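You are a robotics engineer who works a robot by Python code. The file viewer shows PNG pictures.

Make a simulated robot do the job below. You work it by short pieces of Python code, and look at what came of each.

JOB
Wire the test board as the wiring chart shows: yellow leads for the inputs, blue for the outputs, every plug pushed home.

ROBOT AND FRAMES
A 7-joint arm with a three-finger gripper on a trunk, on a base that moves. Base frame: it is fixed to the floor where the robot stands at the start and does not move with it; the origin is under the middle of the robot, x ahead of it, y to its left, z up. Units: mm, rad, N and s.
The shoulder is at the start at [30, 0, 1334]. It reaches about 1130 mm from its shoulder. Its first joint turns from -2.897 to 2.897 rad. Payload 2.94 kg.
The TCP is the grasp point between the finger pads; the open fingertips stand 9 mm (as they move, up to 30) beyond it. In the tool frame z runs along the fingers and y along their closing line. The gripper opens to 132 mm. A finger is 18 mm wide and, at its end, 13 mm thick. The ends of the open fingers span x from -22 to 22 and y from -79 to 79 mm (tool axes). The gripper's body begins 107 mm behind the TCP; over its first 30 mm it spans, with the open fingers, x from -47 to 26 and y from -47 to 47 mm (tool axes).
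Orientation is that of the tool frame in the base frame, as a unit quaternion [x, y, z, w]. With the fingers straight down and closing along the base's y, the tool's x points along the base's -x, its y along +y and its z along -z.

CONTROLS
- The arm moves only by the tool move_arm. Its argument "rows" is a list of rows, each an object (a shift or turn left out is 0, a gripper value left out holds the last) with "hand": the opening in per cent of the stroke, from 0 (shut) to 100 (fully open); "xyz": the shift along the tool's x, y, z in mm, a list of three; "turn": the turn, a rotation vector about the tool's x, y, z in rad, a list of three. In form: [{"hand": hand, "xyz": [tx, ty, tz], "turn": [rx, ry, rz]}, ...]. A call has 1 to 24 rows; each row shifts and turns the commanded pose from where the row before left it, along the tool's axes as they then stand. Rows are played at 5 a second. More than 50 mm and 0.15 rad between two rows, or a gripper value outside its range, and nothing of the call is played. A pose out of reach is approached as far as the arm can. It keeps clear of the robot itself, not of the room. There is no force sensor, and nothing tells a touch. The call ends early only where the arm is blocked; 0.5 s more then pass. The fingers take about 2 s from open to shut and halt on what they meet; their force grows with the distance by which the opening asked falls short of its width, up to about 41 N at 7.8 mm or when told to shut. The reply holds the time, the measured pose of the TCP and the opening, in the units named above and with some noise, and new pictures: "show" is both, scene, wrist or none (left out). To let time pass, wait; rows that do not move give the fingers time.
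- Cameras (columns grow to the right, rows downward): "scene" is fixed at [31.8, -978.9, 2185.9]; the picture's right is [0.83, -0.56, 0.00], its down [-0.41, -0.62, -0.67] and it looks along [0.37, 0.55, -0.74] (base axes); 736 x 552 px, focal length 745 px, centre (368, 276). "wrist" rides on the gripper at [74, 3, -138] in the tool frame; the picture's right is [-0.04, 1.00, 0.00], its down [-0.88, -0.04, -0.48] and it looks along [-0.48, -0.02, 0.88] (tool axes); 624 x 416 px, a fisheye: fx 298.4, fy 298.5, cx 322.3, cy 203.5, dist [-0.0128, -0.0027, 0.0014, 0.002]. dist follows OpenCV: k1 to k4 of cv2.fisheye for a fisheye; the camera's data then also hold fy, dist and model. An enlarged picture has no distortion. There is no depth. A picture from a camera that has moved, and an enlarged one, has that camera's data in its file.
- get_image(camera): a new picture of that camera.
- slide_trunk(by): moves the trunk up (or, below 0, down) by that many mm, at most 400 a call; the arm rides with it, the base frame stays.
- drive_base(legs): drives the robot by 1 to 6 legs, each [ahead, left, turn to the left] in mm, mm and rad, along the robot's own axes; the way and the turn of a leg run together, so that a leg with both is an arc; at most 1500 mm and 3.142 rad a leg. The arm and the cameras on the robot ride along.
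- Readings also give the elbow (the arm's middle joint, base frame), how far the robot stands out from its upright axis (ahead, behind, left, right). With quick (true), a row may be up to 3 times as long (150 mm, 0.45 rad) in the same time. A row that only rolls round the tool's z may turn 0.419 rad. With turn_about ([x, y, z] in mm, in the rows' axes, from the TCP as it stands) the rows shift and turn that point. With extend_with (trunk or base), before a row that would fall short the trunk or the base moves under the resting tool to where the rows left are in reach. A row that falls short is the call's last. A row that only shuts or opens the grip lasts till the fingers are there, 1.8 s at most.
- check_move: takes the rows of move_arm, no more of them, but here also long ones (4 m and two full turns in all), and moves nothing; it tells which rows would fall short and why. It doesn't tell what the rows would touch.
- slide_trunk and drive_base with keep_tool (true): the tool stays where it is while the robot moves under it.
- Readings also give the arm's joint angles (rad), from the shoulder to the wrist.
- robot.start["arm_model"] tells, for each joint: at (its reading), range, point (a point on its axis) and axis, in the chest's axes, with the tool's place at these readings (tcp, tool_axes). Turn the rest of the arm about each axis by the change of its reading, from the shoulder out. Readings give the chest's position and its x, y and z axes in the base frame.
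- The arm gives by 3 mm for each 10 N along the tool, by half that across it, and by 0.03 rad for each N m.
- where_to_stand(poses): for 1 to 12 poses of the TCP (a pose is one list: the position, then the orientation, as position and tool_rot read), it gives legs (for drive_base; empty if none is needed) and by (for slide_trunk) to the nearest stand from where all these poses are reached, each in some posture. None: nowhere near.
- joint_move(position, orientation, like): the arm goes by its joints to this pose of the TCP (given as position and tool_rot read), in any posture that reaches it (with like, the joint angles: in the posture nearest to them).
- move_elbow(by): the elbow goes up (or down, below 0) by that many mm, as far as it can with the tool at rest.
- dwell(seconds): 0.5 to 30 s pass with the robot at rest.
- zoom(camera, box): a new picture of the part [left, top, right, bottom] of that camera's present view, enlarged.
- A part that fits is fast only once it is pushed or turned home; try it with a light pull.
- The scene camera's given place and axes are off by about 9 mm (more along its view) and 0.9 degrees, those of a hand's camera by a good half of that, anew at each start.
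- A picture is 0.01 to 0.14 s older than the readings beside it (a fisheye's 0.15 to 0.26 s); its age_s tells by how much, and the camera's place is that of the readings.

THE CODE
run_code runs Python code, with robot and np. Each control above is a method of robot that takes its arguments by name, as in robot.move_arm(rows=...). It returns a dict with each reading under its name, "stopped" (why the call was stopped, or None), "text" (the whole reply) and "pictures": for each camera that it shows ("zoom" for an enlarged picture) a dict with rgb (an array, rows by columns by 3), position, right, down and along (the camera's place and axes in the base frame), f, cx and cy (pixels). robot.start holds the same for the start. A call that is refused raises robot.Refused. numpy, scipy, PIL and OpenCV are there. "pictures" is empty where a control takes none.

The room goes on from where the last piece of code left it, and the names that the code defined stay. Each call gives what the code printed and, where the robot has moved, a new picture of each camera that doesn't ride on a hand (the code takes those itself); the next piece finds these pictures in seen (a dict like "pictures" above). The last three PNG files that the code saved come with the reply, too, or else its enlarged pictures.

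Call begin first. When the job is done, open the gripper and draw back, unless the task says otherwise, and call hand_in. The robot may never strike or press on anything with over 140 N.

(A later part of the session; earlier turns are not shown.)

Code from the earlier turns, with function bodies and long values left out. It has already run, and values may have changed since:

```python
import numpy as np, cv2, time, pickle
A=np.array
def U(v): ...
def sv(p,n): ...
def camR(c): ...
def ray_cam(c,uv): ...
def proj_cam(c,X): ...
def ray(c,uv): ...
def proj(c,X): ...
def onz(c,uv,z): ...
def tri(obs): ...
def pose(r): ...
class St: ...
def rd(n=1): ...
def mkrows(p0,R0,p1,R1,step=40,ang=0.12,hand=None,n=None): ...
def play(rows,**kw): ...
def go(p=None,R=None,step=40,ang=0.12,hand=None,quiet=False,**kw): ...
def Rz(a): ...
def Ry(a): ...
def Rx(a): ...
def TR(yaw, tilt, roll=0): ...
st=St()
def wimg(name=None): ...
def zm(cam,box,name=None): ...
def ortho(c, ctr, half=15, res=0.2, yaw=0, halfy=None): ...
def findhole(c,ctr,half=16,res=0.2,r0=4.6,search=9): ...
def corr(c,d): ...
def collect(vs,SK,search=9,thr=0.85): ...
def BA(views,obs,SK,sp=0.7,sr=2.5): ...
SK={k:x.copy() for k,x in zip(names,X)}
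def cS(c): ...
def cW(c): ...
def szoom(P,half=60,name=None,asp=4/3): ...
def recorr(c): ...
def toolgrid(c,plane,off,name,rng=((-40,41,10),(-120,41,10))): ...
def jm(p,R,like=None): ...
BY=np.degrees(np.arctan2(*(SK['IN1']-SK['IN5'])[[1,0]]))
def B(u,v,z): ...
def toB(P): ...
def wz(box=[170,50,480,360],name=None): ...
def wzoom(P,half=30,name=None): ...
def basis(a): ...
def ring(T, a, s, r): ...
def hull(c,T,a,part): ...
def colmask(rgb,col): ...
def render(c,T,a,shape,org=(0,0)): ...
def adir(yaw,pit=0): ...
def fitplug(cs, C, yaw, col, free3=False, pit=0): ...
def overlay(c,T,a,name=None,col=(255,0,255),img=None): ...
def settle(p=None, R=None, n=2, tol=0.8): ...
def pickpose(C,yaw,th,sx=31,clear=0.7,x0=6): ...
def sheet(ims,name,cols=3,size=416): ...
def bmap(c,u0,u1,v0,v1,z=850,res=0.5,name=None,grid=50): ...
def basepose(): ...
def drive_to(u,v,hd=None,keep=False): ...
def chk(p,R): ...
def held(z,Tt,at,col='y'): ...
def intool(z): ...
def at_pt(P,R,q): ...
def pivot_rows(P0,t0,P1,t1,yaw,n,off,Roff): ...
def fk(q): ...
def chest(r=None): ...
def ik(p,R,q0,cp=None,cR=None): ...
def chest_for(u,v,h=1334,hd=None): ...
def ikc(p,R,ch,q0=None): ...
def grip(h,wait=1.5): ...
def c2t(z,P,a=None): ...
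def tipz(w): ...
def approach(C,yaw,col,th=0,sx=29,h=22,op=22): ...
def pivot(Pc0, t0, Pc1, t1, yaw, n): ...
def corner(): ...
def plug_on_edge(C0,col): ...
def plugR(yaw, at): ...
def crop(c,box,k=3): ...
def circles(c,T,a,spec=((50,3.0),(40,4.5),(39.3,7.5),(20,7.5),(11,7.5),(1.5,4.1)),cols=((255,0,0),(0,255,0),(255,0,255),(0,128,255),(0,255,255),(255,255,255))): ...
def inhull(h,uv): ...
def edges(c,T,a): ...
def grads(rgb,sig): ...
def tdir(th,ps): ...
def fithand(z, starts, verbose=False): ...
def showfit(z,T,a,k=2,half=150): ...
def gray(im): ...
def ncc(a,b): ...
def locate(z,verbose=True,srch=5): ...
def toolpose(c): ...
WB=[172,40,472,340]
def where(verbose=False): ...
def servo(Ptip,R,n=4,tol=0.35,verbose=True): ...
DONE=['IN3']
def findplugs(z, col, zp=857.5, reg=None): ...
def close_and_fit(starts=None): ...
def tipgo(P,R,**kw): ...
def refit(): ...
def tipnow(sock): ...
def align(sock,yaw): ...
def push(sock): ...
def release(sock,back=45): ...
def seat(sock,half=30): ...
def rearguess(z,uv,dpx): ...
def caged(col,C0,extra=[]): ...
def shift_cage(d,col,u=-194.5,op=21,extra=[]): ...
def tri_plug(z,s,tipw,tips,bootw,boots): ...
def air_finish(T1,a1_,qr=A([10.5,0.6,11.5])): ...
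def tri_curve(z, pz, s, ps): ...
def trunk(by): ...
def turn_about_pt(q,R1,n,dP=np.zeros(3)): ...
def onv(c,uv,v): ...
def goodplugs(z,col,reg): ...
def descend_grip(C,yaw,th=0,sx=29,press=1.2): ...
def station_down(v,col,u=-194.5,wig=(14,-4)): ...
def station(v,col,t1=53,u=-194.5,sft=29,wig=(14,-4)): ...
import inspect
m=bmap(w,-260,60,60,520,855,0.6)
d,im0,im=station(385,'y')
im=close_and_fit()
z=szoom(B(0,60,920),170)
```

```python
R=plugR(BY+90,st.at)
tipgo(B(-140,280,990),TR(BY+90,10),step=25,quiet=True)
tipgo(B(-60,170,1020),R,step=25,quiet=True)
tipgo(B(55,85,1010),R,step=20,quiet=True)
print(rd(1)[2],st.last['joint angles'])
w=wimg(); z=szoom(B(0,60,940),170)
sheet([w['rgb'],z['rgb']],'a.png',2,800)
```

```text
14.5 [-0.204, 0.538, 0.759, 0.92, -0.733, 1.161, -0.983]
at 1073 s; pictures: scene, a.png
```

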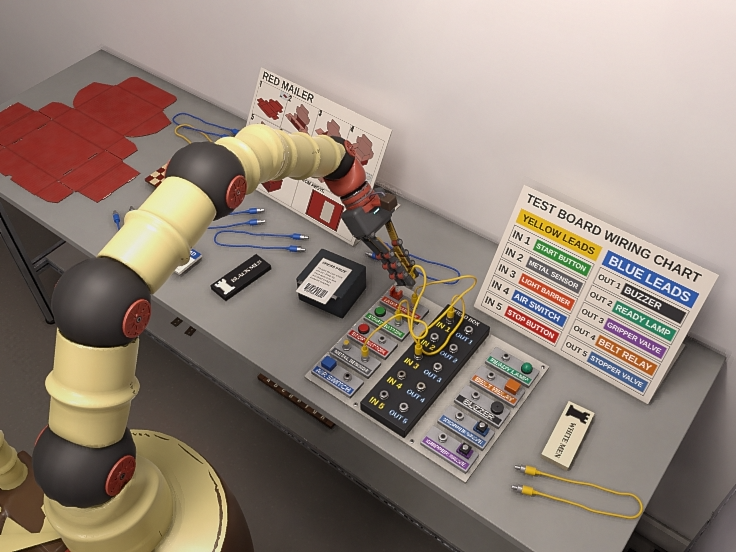

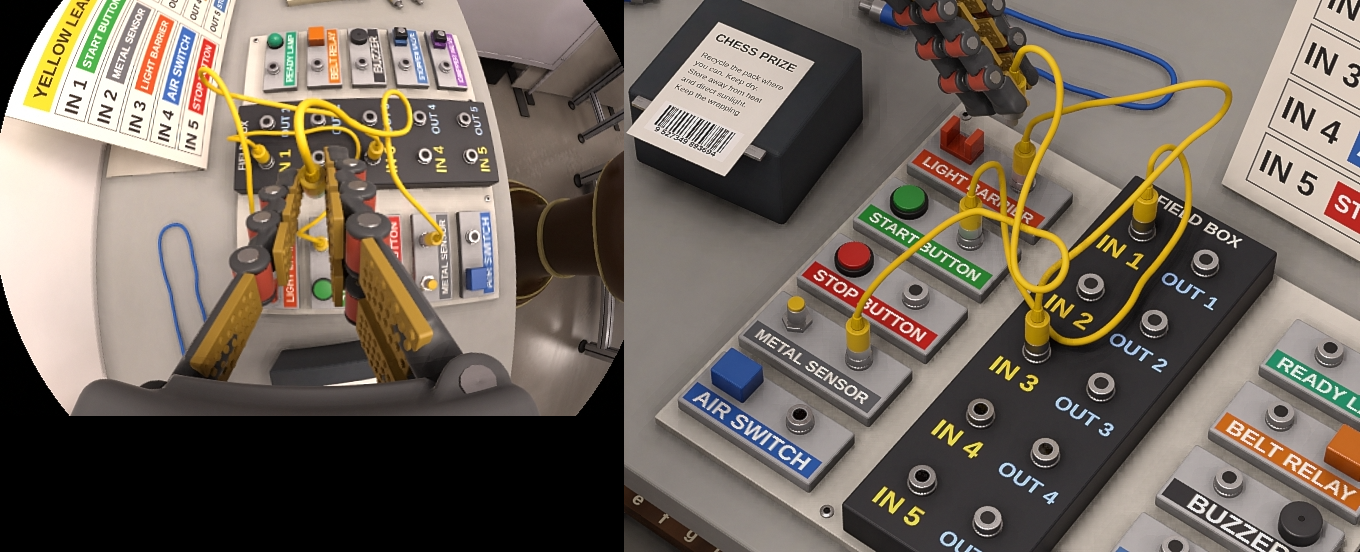

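```python
tipgo(B(58,50,970),R,step=12,quiet=True)
tipgo(SK['IN2']+A([0,0,33]),R,step=12,quiet=True)
print(rd(1)[2],st.last['joint angles'])
w=wz(WB); z=szoom(B(20,40,940),140)
sheet([w['rgb'],z['rgb']],'a.png',2,800)
```

```text
14.5 [-0.119, 0.639, 0.791, 0.892, -0.803, 1.038, -0.953]
at 1077 s; pictures: scene, a.png
```

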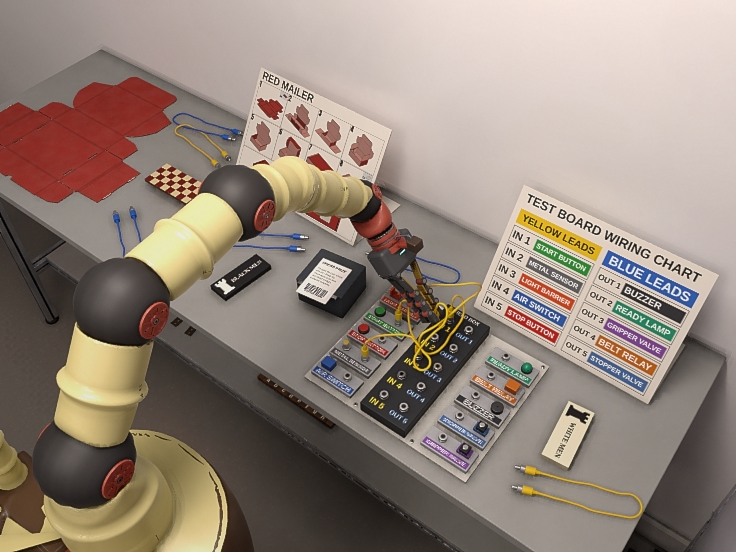

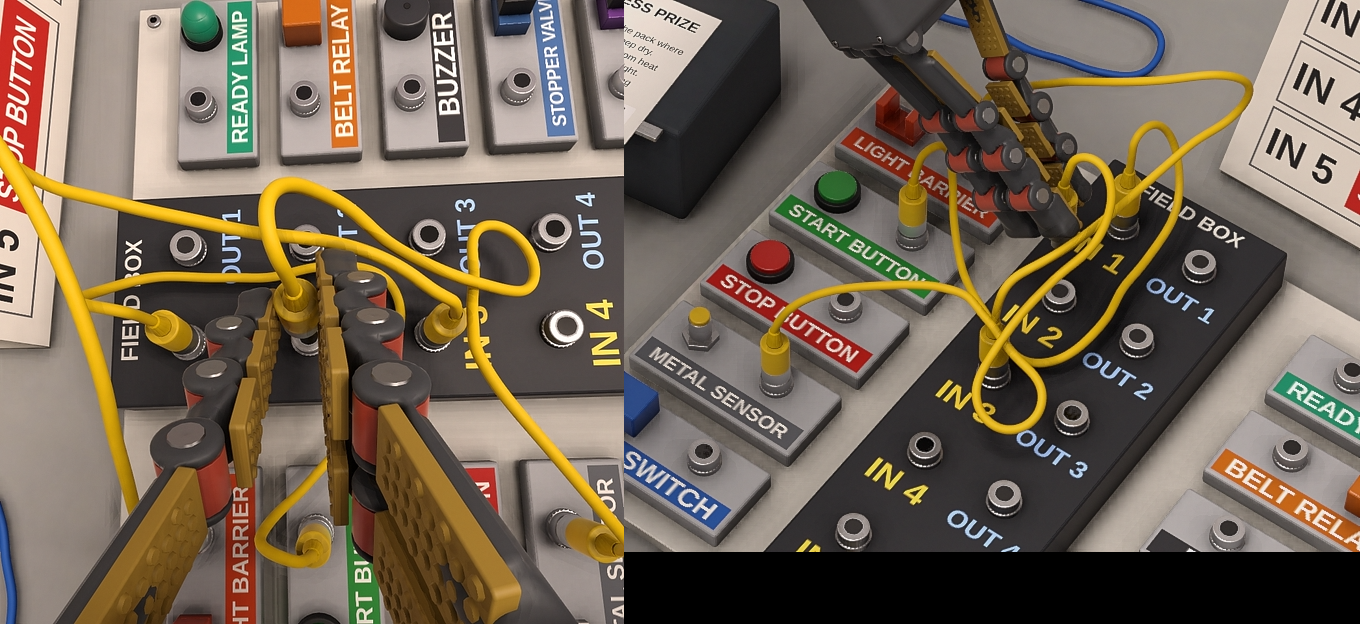

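```python
im=align('IN2',BY+90)
ok=push('IN2'); print(ok)
z2=szoom(SK['IN2']+A([0,0,20]),80)
sheet([im,z2['rgb']],'a.png',2,700)
```

```text
in hand: score -73.6 rear [10.42  0.69 12.8 ] theta 51.7 psi 1.2 tip [-14.34   1.5   44.2 ] s_corner 7.7
aligned [-0.68 -0.09 -0.33]
[(0, [-0.3, 0.3, 0.0]), (-3, [-0.0, 0.2, -2.4]), (-6, [0.0, 0.2, -4.4]), (-9, [0.0, 0.2, -5.2]), (-12, [-0.0, 0.2, -6.7]), (-15, [0.0, 0.2, -10.9]), (-18, [0.0, 0.1, -11.0])]
in hand: score -67.6 rear [10.67  0.72 12.26] theta 51.8 psi 1.2 tip [-14.05   1.55  43.7 ] s_corner 7.2
home -11.0, under pull -10.8, slip -0.6
True
at 1094 s; pictures: scene, a.png
```

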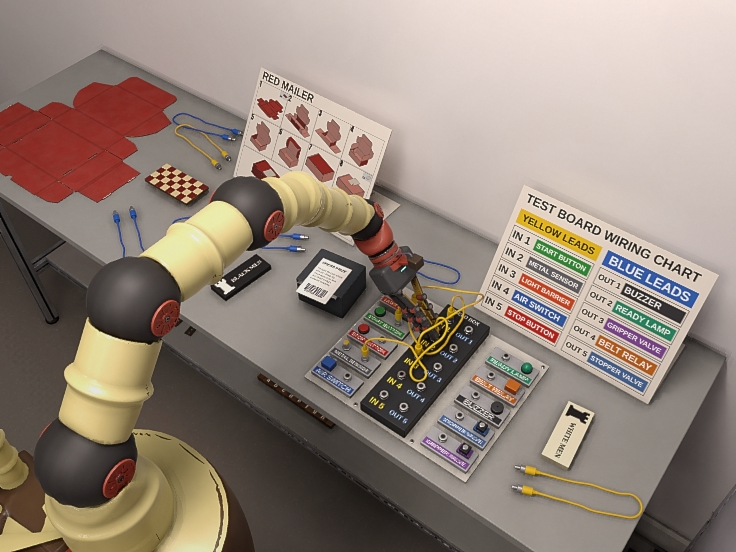

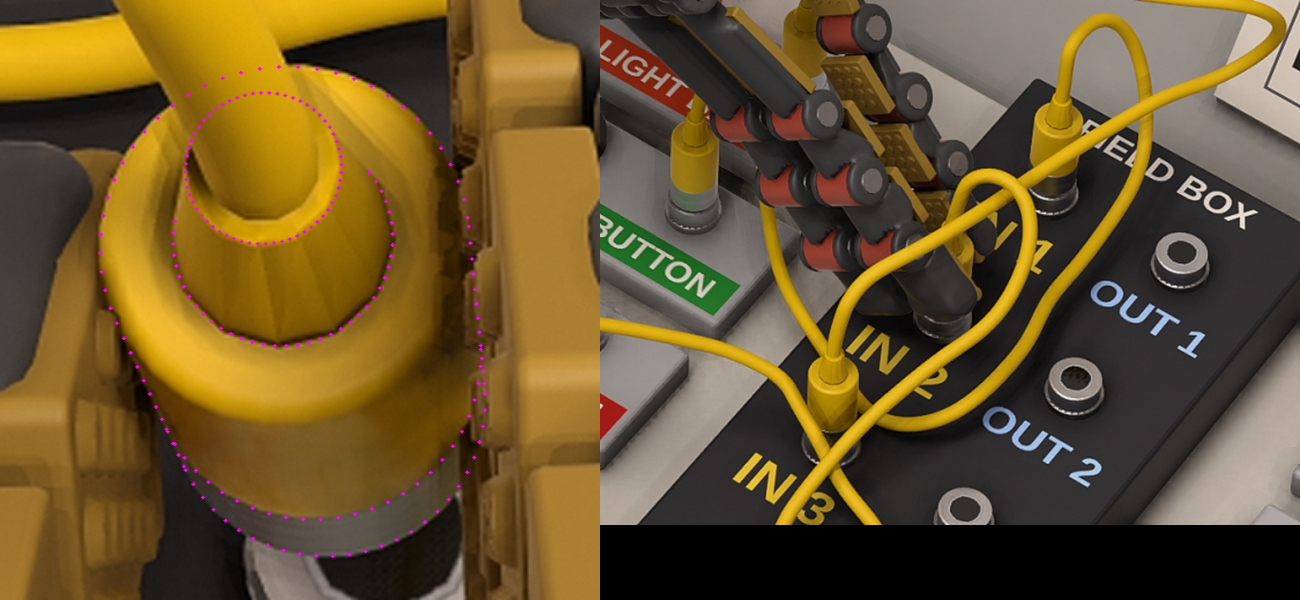

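```python
release('IN2',70)
go(st.p-st.R[:,2]*70,step=20,quiet=True)
go(B(-40,150,1130),TR(BY+90,-20),quiet=True)
s1=seat('IN2'); z=szoom(B(0,20,920),170)
rd(1); w=wz(WB)
sheet([s1,z['rgb'],w['rgb']],'a.png',3,640); print(DONE)
```

```text
['IN3', 'LIGHT', 'START', 'IN1', 'METAL', 'IN2']
at 1100 s; pictures: scene, a.png
```

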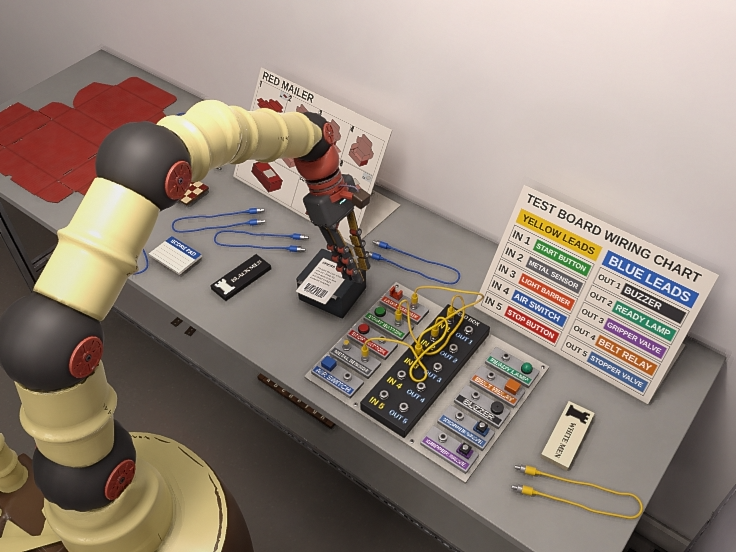

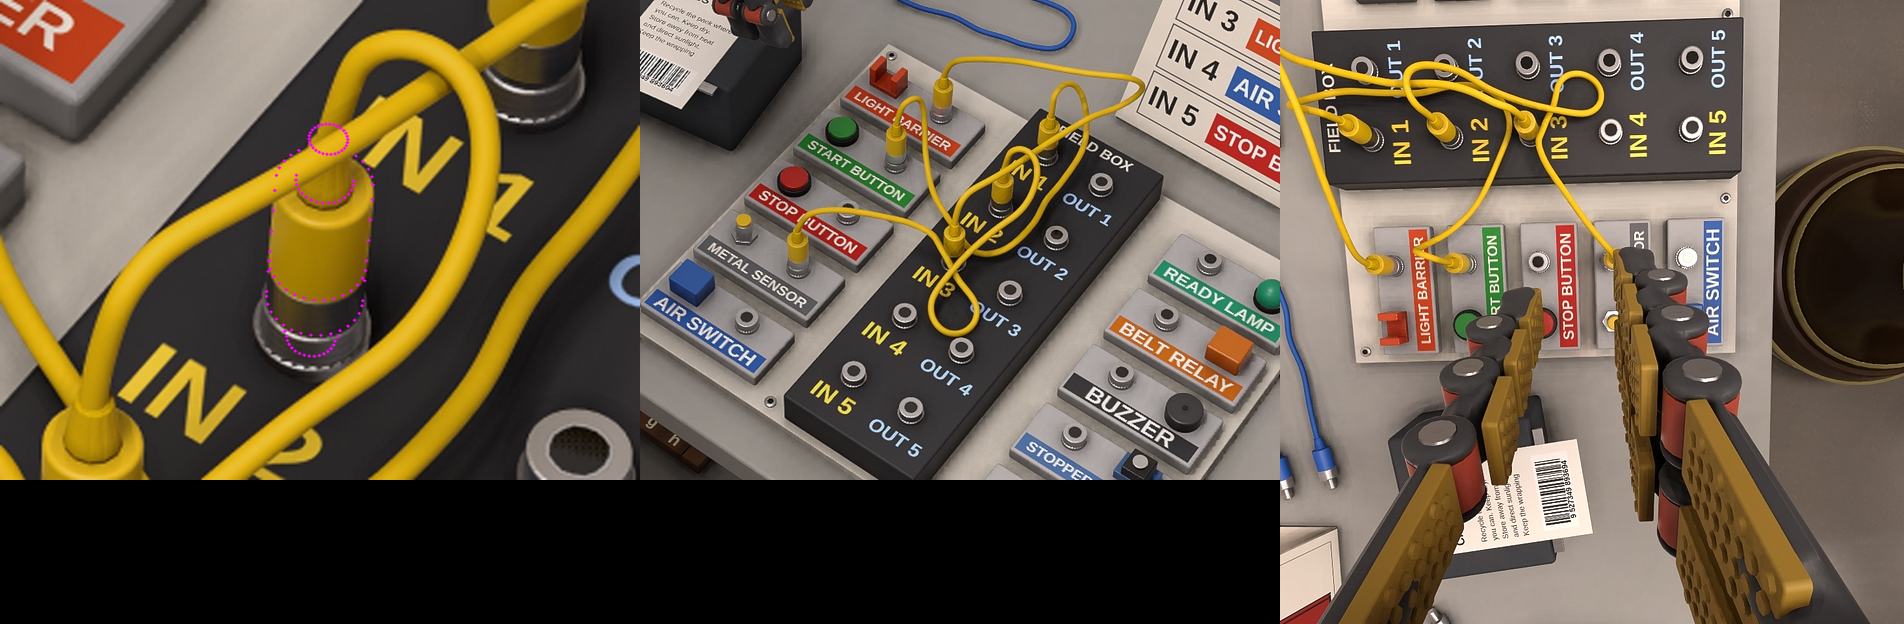

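```python
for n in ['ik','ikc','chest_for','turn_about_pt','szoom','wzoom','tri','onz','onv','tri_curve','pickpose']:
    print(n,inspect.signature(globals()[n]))
print({k:v for k,v in st.last.items() if k not in('text','pictures')})
z=szoom(B(-100,-400,855),260)
g=goodplugs(z,'y',(-220,0,-480,-200))
m=bmap(z,-260,120,-680,-150,855,0.7)
go(B(-300,0,1200),TR(BY-20,0),quiet=True)
go(B(-330,-200,1200),TR(BY-90,30),quiet=True); rd(1); w=wimg()
sheet([m,w['rgb']],'a.png',2,800)
```

```text
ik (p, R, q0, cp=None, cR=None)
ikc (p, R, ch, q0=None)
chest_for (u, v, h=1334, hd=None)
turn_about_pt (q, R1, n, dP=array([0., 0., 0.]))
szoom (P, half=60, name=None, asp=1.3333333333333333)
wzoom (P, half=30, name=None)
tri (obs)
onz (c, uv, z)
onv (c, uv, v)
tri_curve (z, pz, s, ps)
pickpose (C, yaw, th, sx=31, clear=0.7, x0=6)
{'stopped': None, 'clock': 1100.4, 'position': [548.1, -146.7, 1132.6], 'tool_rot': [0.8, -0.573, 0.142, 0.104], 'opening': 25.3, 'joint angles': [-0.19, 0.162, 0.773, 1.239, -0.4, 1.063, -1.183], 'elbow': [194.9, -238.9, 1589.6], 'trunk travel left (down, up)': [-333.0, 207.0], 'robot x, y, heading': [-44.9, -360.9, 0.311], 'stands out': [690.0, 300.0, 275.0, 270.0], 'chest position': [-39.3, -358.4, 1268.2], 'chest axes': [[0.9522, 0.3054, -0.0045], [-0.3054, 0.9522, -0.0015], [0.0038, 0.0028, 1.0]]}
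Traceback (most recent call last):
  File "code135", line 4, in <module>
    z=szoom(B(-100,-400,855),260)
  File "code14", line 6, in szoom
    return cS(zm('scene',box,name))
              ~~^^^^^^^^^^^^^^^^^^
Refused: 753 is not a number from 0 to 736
at 1100 s; pictures: none, as the robot has not moved
```

```python
z=cS(zm('scene',[480,380,720,552]))
g=goodplugs(z,'y',(-220,0,-480,-200))
m=bmap(z,-260,120,-680,-150,855,0.7)
go(B(-300,0,1200),TR(BY-20,0),quiet=True)
go(B(-330,-200,1200),TR(BY-90,30),quiet=True); rd(1); w=wimg()
sheet([m,w['rgb']],'a.png',2,800)
```

```text
plug [ -70.5  -284.96  857.5 ] yaw(B) 111.2 -422
plug [-109.64 -300.14  857.5 ] yaw(B) 111.3 -423
at 1108 s; pictures: scene, a.png
```

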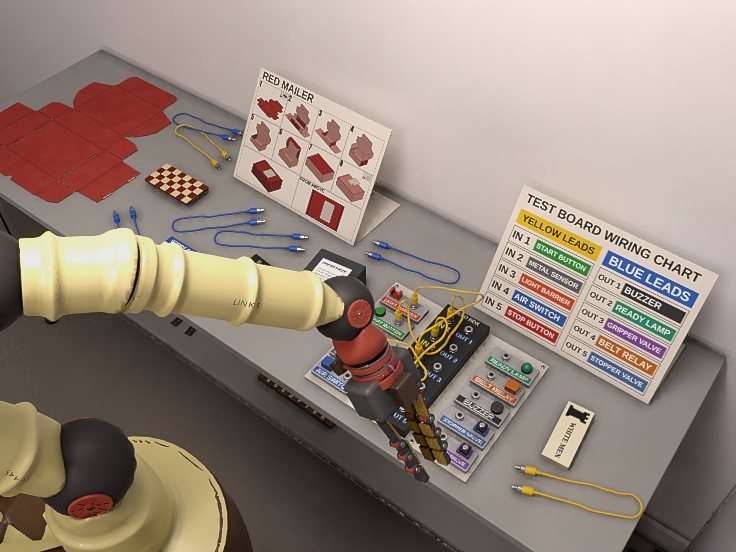

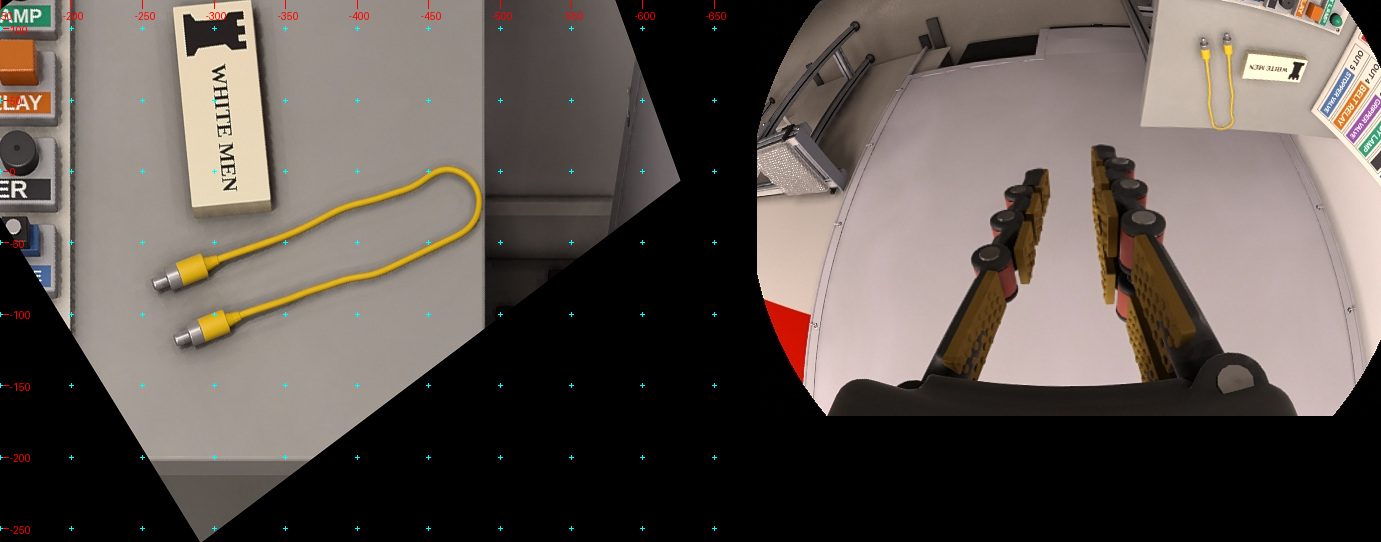

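```python
for uv in [(240,57),(200,63),(280,55),(340,28),(180,66)]:
    print(uv,toB(onz(w,uv,0)))
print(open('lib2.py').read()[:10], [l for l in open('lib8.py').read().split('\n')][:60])
ch=chest_for(-660,-200,1270)
print(ikc(B(-194,-280,866),TR(BY+90,53),ch))
```

```text
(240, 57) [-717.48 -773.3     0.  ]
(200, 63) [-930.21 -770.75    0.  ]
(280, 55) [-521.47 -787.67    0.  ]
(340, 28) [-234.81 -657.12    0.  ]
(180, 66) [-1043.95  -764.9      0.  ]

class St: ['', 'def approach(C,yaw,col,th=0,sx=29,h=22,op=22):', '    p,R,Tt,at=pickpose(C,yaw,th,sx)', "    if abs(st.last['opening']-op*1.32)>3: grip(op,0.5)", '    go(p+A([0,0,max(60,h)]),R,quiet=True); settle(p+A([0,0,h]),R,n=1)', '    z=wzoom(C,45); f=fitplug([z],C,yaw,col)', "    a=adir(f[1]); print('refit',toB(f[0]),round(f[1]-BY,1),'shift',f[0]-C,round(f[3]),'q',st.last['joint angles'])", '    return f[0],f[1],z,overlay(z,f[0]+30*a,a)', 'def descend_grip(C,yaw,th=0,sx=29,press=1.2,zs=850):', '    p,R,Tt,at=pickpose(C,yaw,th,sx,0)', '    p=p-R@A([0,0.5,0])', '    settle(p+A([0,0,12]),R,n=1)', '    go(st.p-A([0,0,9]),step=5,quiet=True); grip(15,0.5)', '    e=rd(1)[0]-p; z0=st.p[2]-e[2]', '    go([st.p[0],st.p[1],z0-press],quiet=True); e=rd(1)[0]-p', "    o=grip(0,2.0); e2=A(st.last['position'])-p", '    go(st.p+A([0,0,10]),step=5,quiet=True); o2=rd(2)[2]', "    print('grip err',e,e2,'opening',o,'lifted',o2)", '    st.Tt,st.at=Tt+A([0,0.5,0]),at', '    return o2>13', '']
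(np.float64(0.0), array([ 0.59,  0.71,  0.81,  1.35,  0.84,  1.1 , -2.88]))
at 1108 s; pictures: none, as the robot has not moved
```

```python
go(B(-250,50,1150),TR(BY,0),quiet=True)
go(B(-200,120,1130),TR(BY+90,0),quiet=True)
drive_to(-660,-290,BY)
C,yw=B(-109.64,-300.14,857.5),BY+111.3
C,yw,z,im=approach(C,yw,'y',0,33)
w=wimg(); sheet([im,w['rgb']],'a.png',2,640)
```

```text
base [-658.27 -291.19    0.  ] 0.321 tool [-187.98 -298.42 1132.4 ] moved [ 143.59 -393.2     2.4 ] [0.019, -0.244, 0.817, 1.73, -0.003, 0.841, -1.599]
refit [-108.76 -300.27  857.5 ] 111.4 shift [0.88 0.16 0.  ] -391 q [0.01, 0.26, 0.967, 1.424, -0.007, 0.492, -1.95]
at 1126 s; pictures: scene, a.png
```

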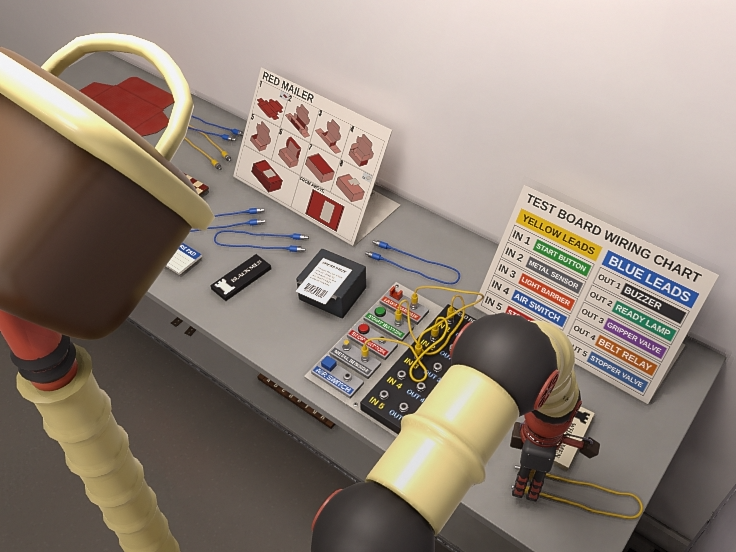

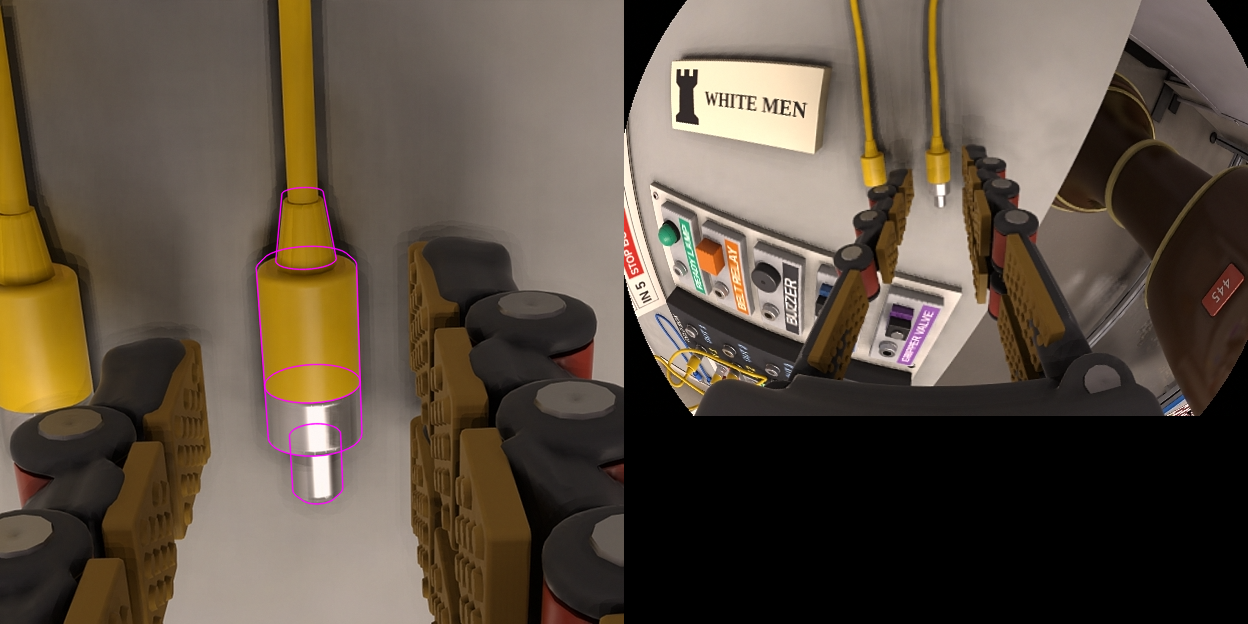

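```python
ok=descend_grip(C,yw,0,33); print(ok)
if ok:
    go(st.p+A([0,0,8]),step=10,quiet=True)
    go(B(-190,-250,897),TR(BY+90,0),step=12,quiet=True)
print(rd(1)[2]); w=wimg(); z=cS(zm('scene',[440,380,680,552]))
sheet([w['rgb'],z['rgb']],'a.png',2,700)
```

```text
grip err [1.49 1.4  0.2 ] [ 0.69  1.4  -0.1 ] opening 15.1 lifted 15.1
True
15.1
at 1141 s; pictures: scene, a.png
```

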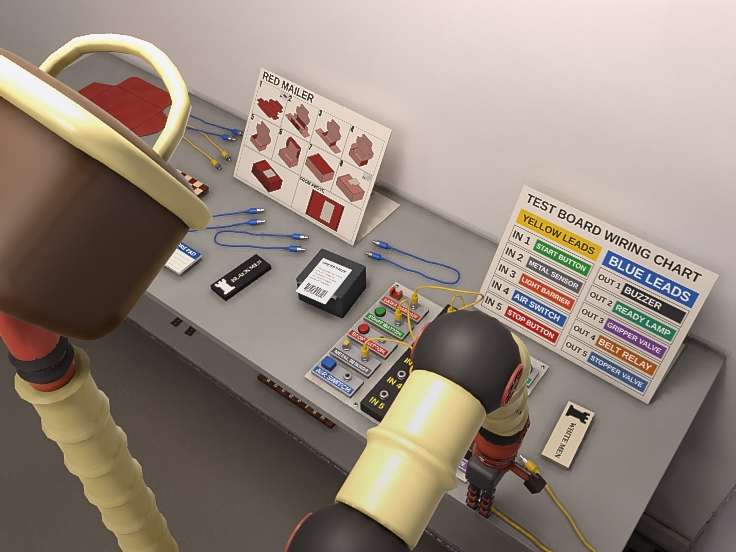

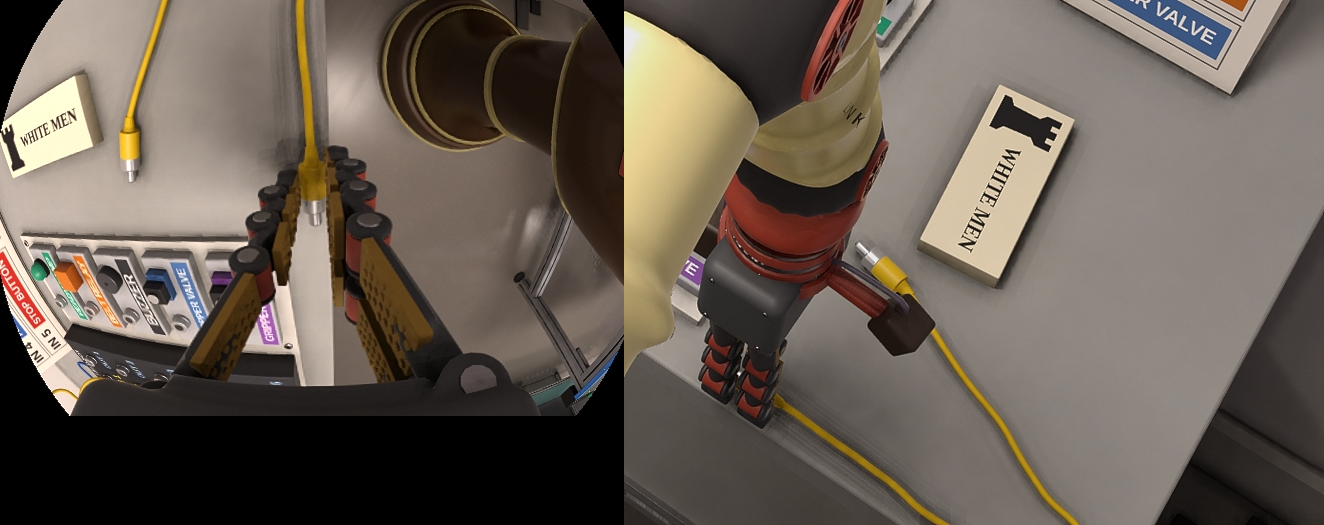

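```python
go(B(-188,-250,890),TR(BY+115,0),step=12,quiet=True)
go(B(-190,-250,897),TR(BY+95,-28),step=12,quiet=True)
print(rd(1)[2]); w=wimg()
m=bmap(w,-260,60,-560,-150,853,0.6)
sheet([w['rgb'],m],'a.png',2,700)
```

```text
15.1
at 1144 s; pictures: scene, a.png
```

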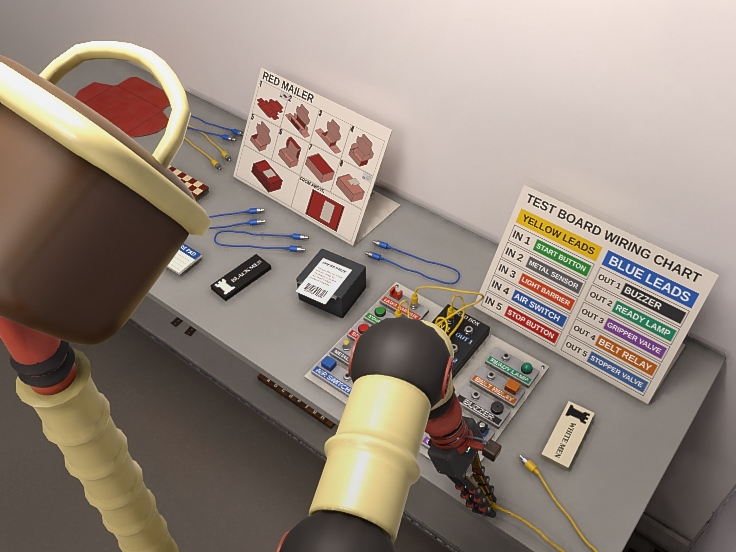

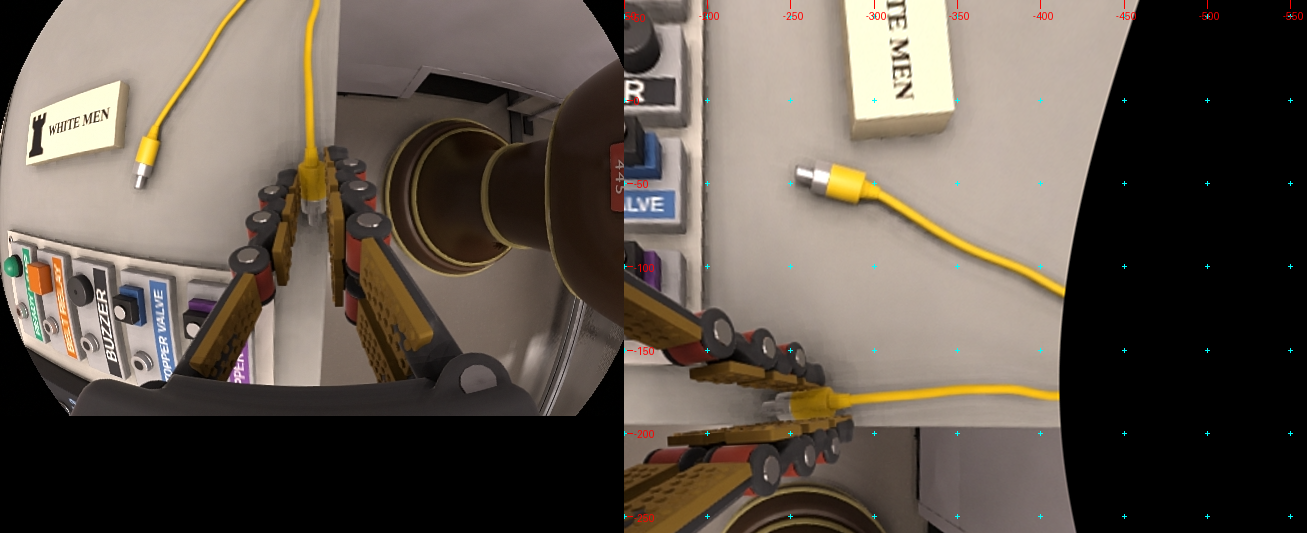

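```python
go(B(-190,-250,897),TR(BY+90,0),step=12,quiet=True)
d,im0,im=station(-250,'y')
w=wimg()
sheet([im0,im,w['rgb']],'a.png',3,560)
```

```text
corner [-195.41 -250.34  850.34]
open 18.6
plug [-194.32 -245.08  857.5 ] 89.8 -384 tool [ 4.33  1.37 21.73] [-1.    0.   -0.01] s_foot 34.7
corner [-194.33 -247.19  850.93] [0.408, 0.316, 1.358, 1.117, 0.97, 1.091, -2.786]
in hand: score -86.6 rear [ 9.37  1.23 15.28] theta 52.8 psi 0.1 tip [-14.8    1.31  47.14] s_corner 10.7
shift forward by 1.6
at 1159 s; pictures: scene, a.png
```

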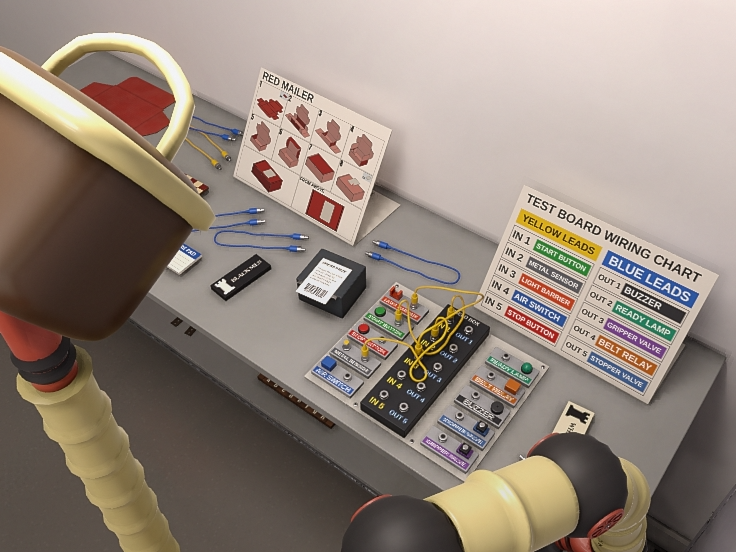

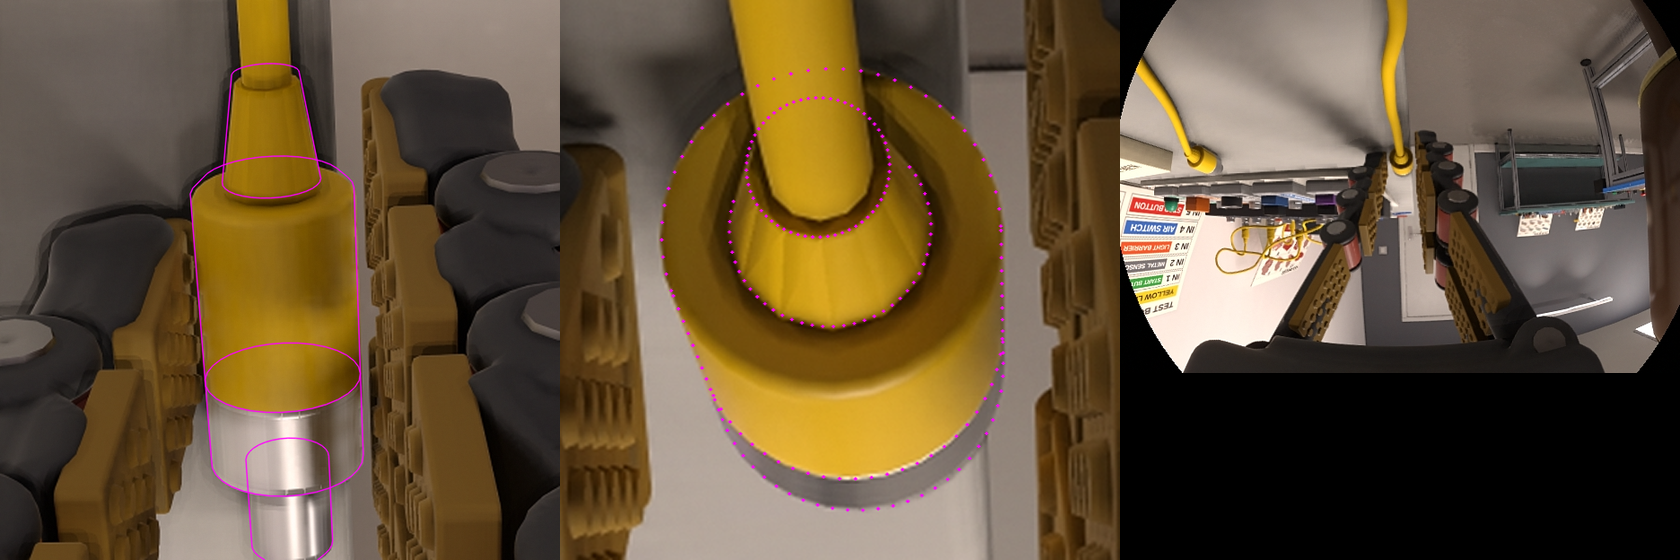

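```python
im=close_and_fit()
go(st.p+A([0,0,60]),step=20,quiet=True)
tipgo(B(-170,-200,960),TR(BY+90,10),step=25,quiet=True)
tipgo(B(-150,-150,980),plugR(BY+90,st.at),step=25,quiet=True)
drive_to(-660,40,BY,keep=True)
print(rd(1)[2]); w=wimg(); z=cS(zm('scene',[360,320,680,552]))
sheet([im,w['rgb'],z['rgb']],'a.png',3,620)
```

```text
closed 14.7 lifted 14.7
in hand: score -81.1 rear [ 8.58  0.81 15.89] theta 52.8 psi 0.2 tip [-15.58   0.94  47.77] s_corner 11.6
base [-657.22   48.47    0.  ] 0.33 tool [-149.3  -123.54 1028.6 ] moved [-3.25  9.49  1.11] [0.028, -0.007, 1.03, 1.531, -0.958, 0.827, -0.84]
14.7
at 1180 s; pictures: scene, a.png
```

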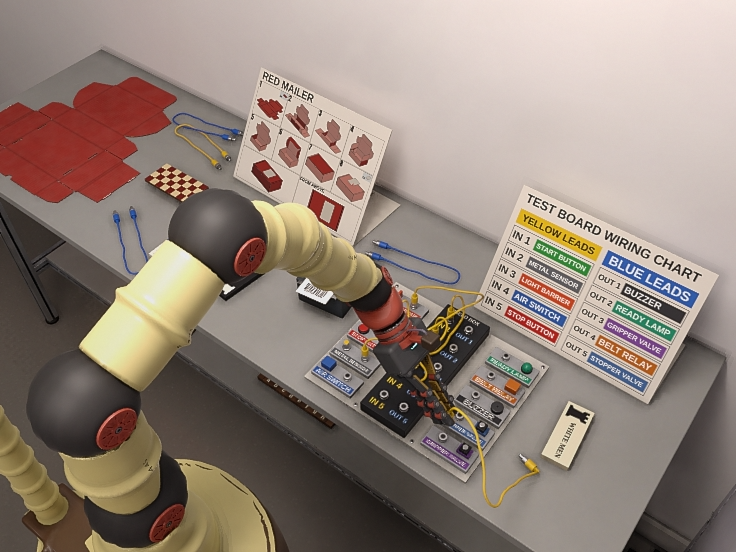

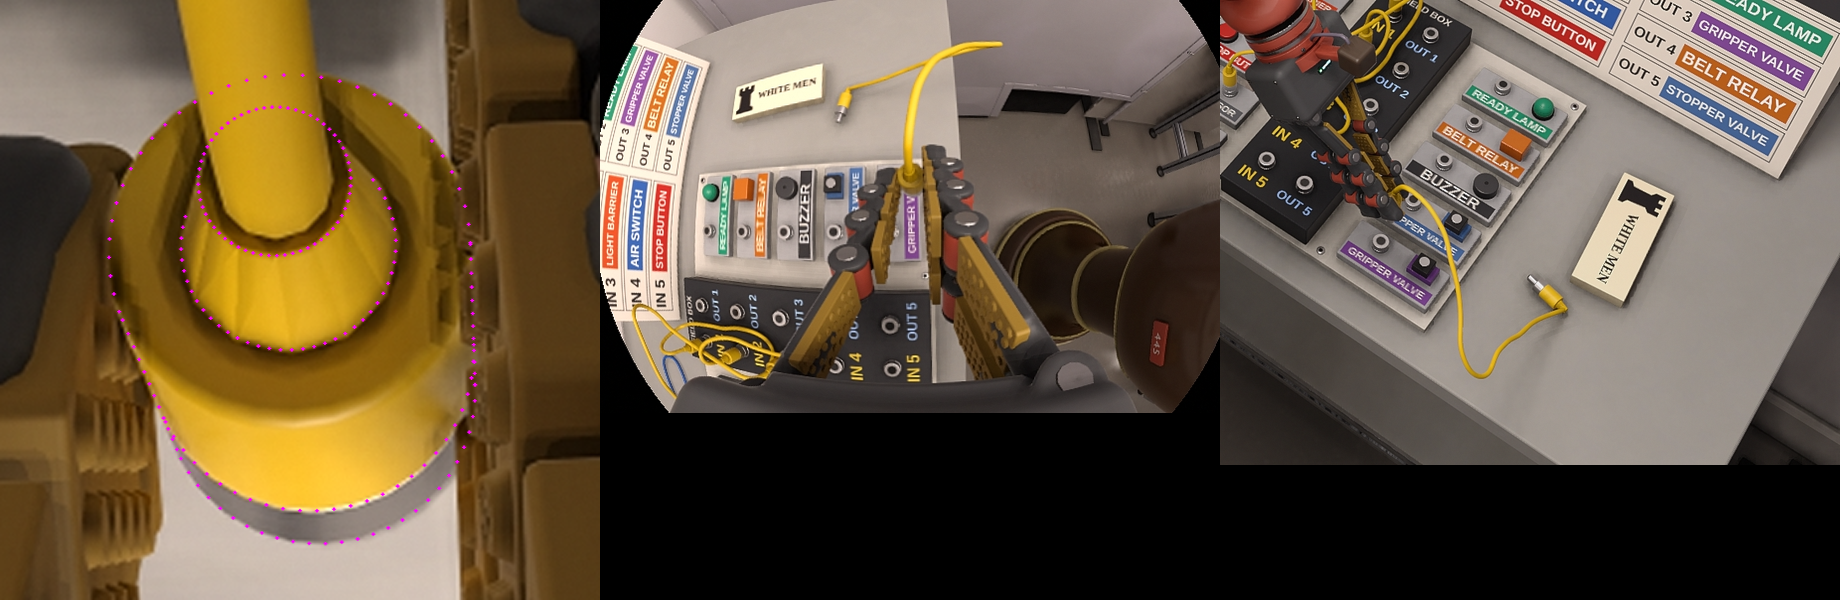

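```python
R=plugR(BY+115,st.at)
tipgo(SK['IN4']+Rz(BY)@A([-25,0,85]),R,step=20,quiet=True)
tipgo(SK['IN4']+A([0,0,33]),R,step=12,quiet=True)
print(rd(1)[2],st.last['joint angles'])
w=wz(WB); z=szoom(B(-60,-80,900),200)
sheet([w['rgb'],z['rgb']],'a.png',2,800)
```

```text
14.7 [-0.262, 0.175, 1.031, 1.398, -1.077, 0.74, -0.833]
at 1184 s; pictures: scene, a.png
```

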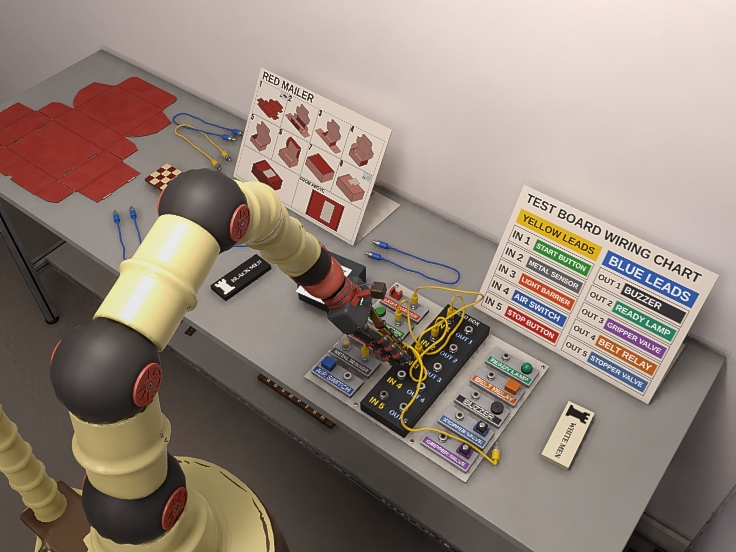

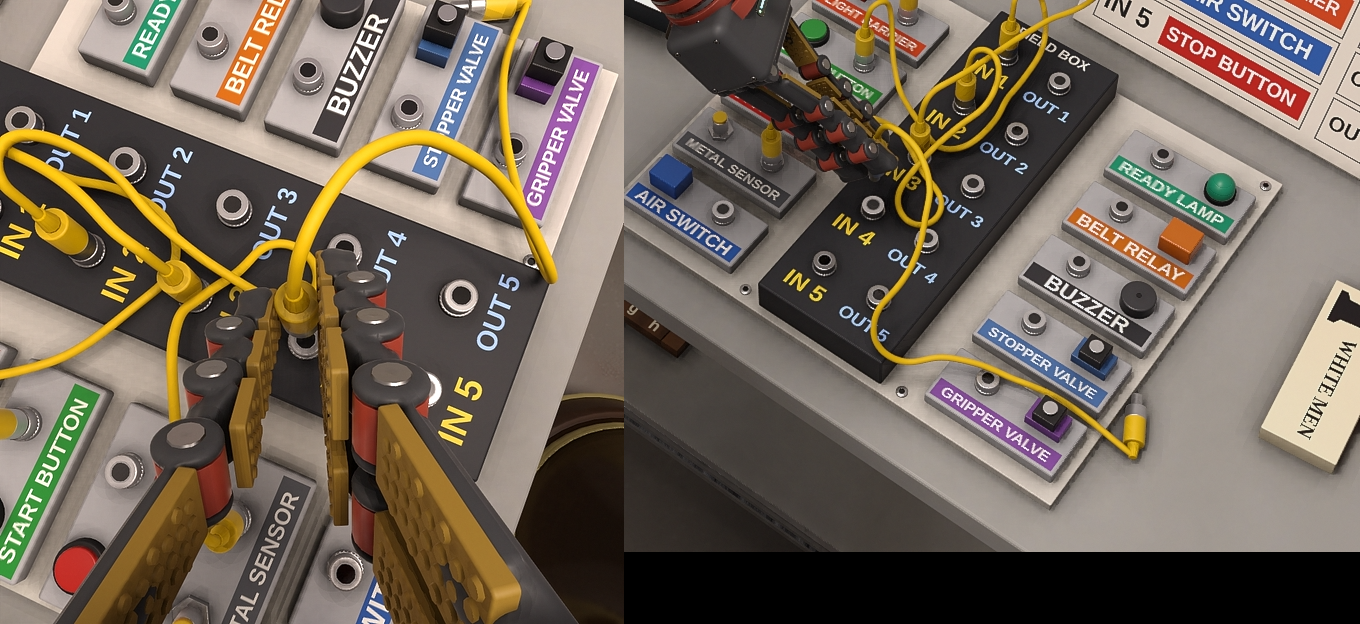

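```python
im=align('IN4',BY+115)
ok=push('IN4'); print(ok)
z2=szoom(SK['IN4']+A([0,0,20]),80)
if ok:
    release('IN4',70); go(st.p+A([0,0,90]),quiet=True)
s1=seat('IN4'); z=szoom(B(-60,-80,900),200)
sheet([z2['rgb'],s1,z['rgb']],'a.png',3,640)
```

```text
in hand: score -72.6 rear [ 9.18  0.77 14.58] theta 52.7 psi 0.7 tip [-15.08   1.29  46.37] s_corner 10.2
aligned [-0.41  0.09  0.79]
[(0, [-0.0, 0.2, -0.3]), (-3, [-0.0, 0.2, -1.9]), (-6, [0.0, 0.2, -4.3]), (-9, [0.0, 0.3, -5.3]), (-12, [0.0, 0.3, -6.6]), (-15, [0.1, 0.2, -10.7]), (-18, [0.1, 0.1, -10.7])]
in hand: score -69.0 rear [ 9.16  0.78 14.41] theta 52.9 psi 0.9 tip [-14.96   1.41  46.31] s_corner 10.1
home -10.7, under pull -9.9, slip -0.1
False
at 1198 s; pictures: scene, a.png
```

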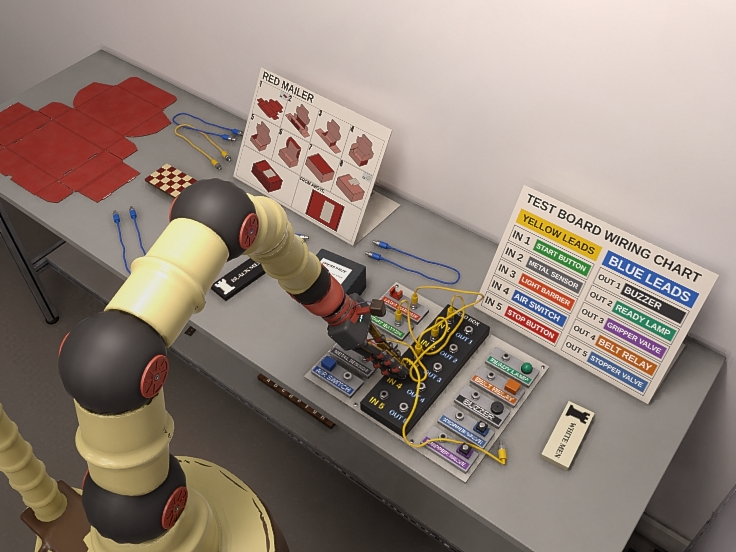

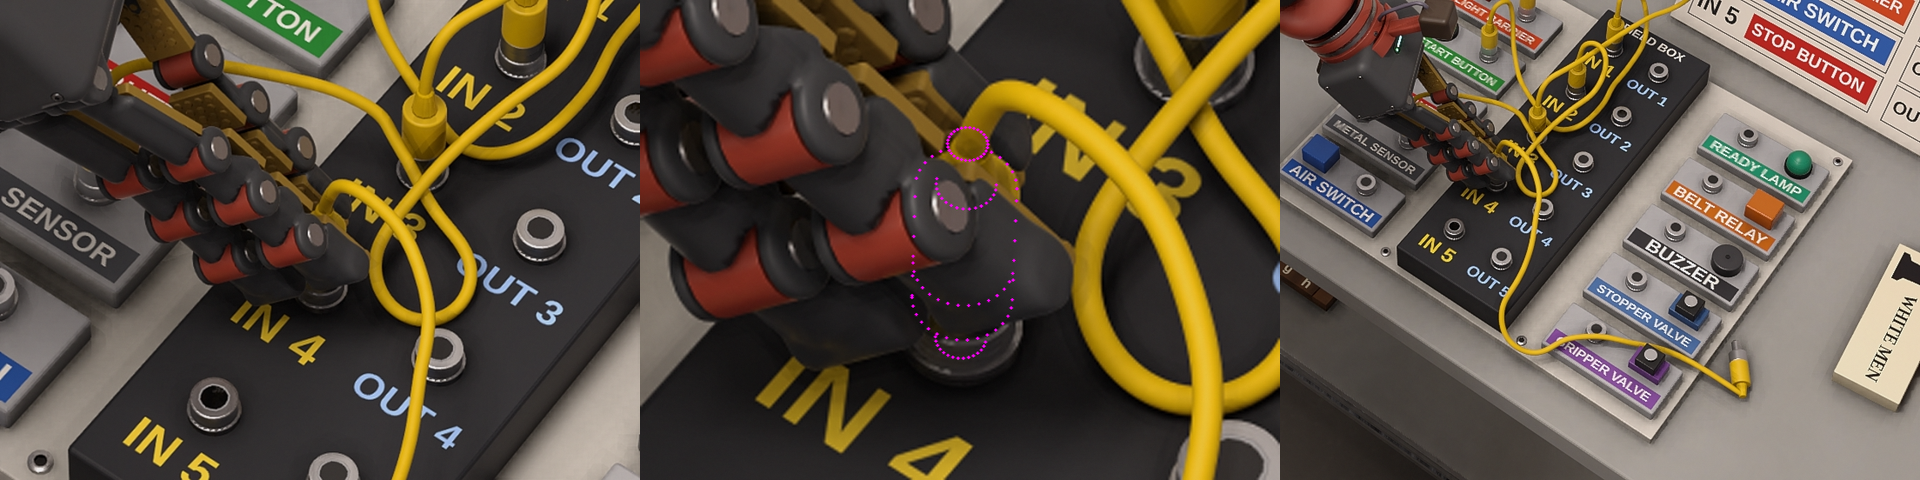

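```python
def retest(sock,seq=(-15,-18,-20,-11,-9,-7.5,-11)):
    log=[]
    for dz in seq:
        play(mkrows(st.p,st.R,A([st.p[0],st.p[1],st.z0+dz]),st.R,n=1)); e=tipnow(sock); log.append((dz,np.round(e,2).tolist()))
    print(log)
retest('IN4')
T,a,im=refit(); print((T-st.Tt)@st.at)
```

```text
[(-15, [0.04, 0.17, -10.7]), (-18, [0.11, 0.16, -10.72]), (-20, [0.16, 0.11, -10.72]), (-11, [0.1, 0.16, -10.67]), (-9, [0.08, 0.17, -10.66]), (-7.5, [0.08, 0.16, -9.67]), (-11, [0.11, 0.15, -9.64])]
in hand: score -69.5 rear [ 9.28  0.82 14.2 ] theta 52.7 psi 1.0 tip [-14.95   1.49  46.02] s_corner 9.8
-0.35745571485540434
at 1205 s; pictures: scene, 1708_zoom.png, 1711_zoom.png, 1712_zoom.png
```

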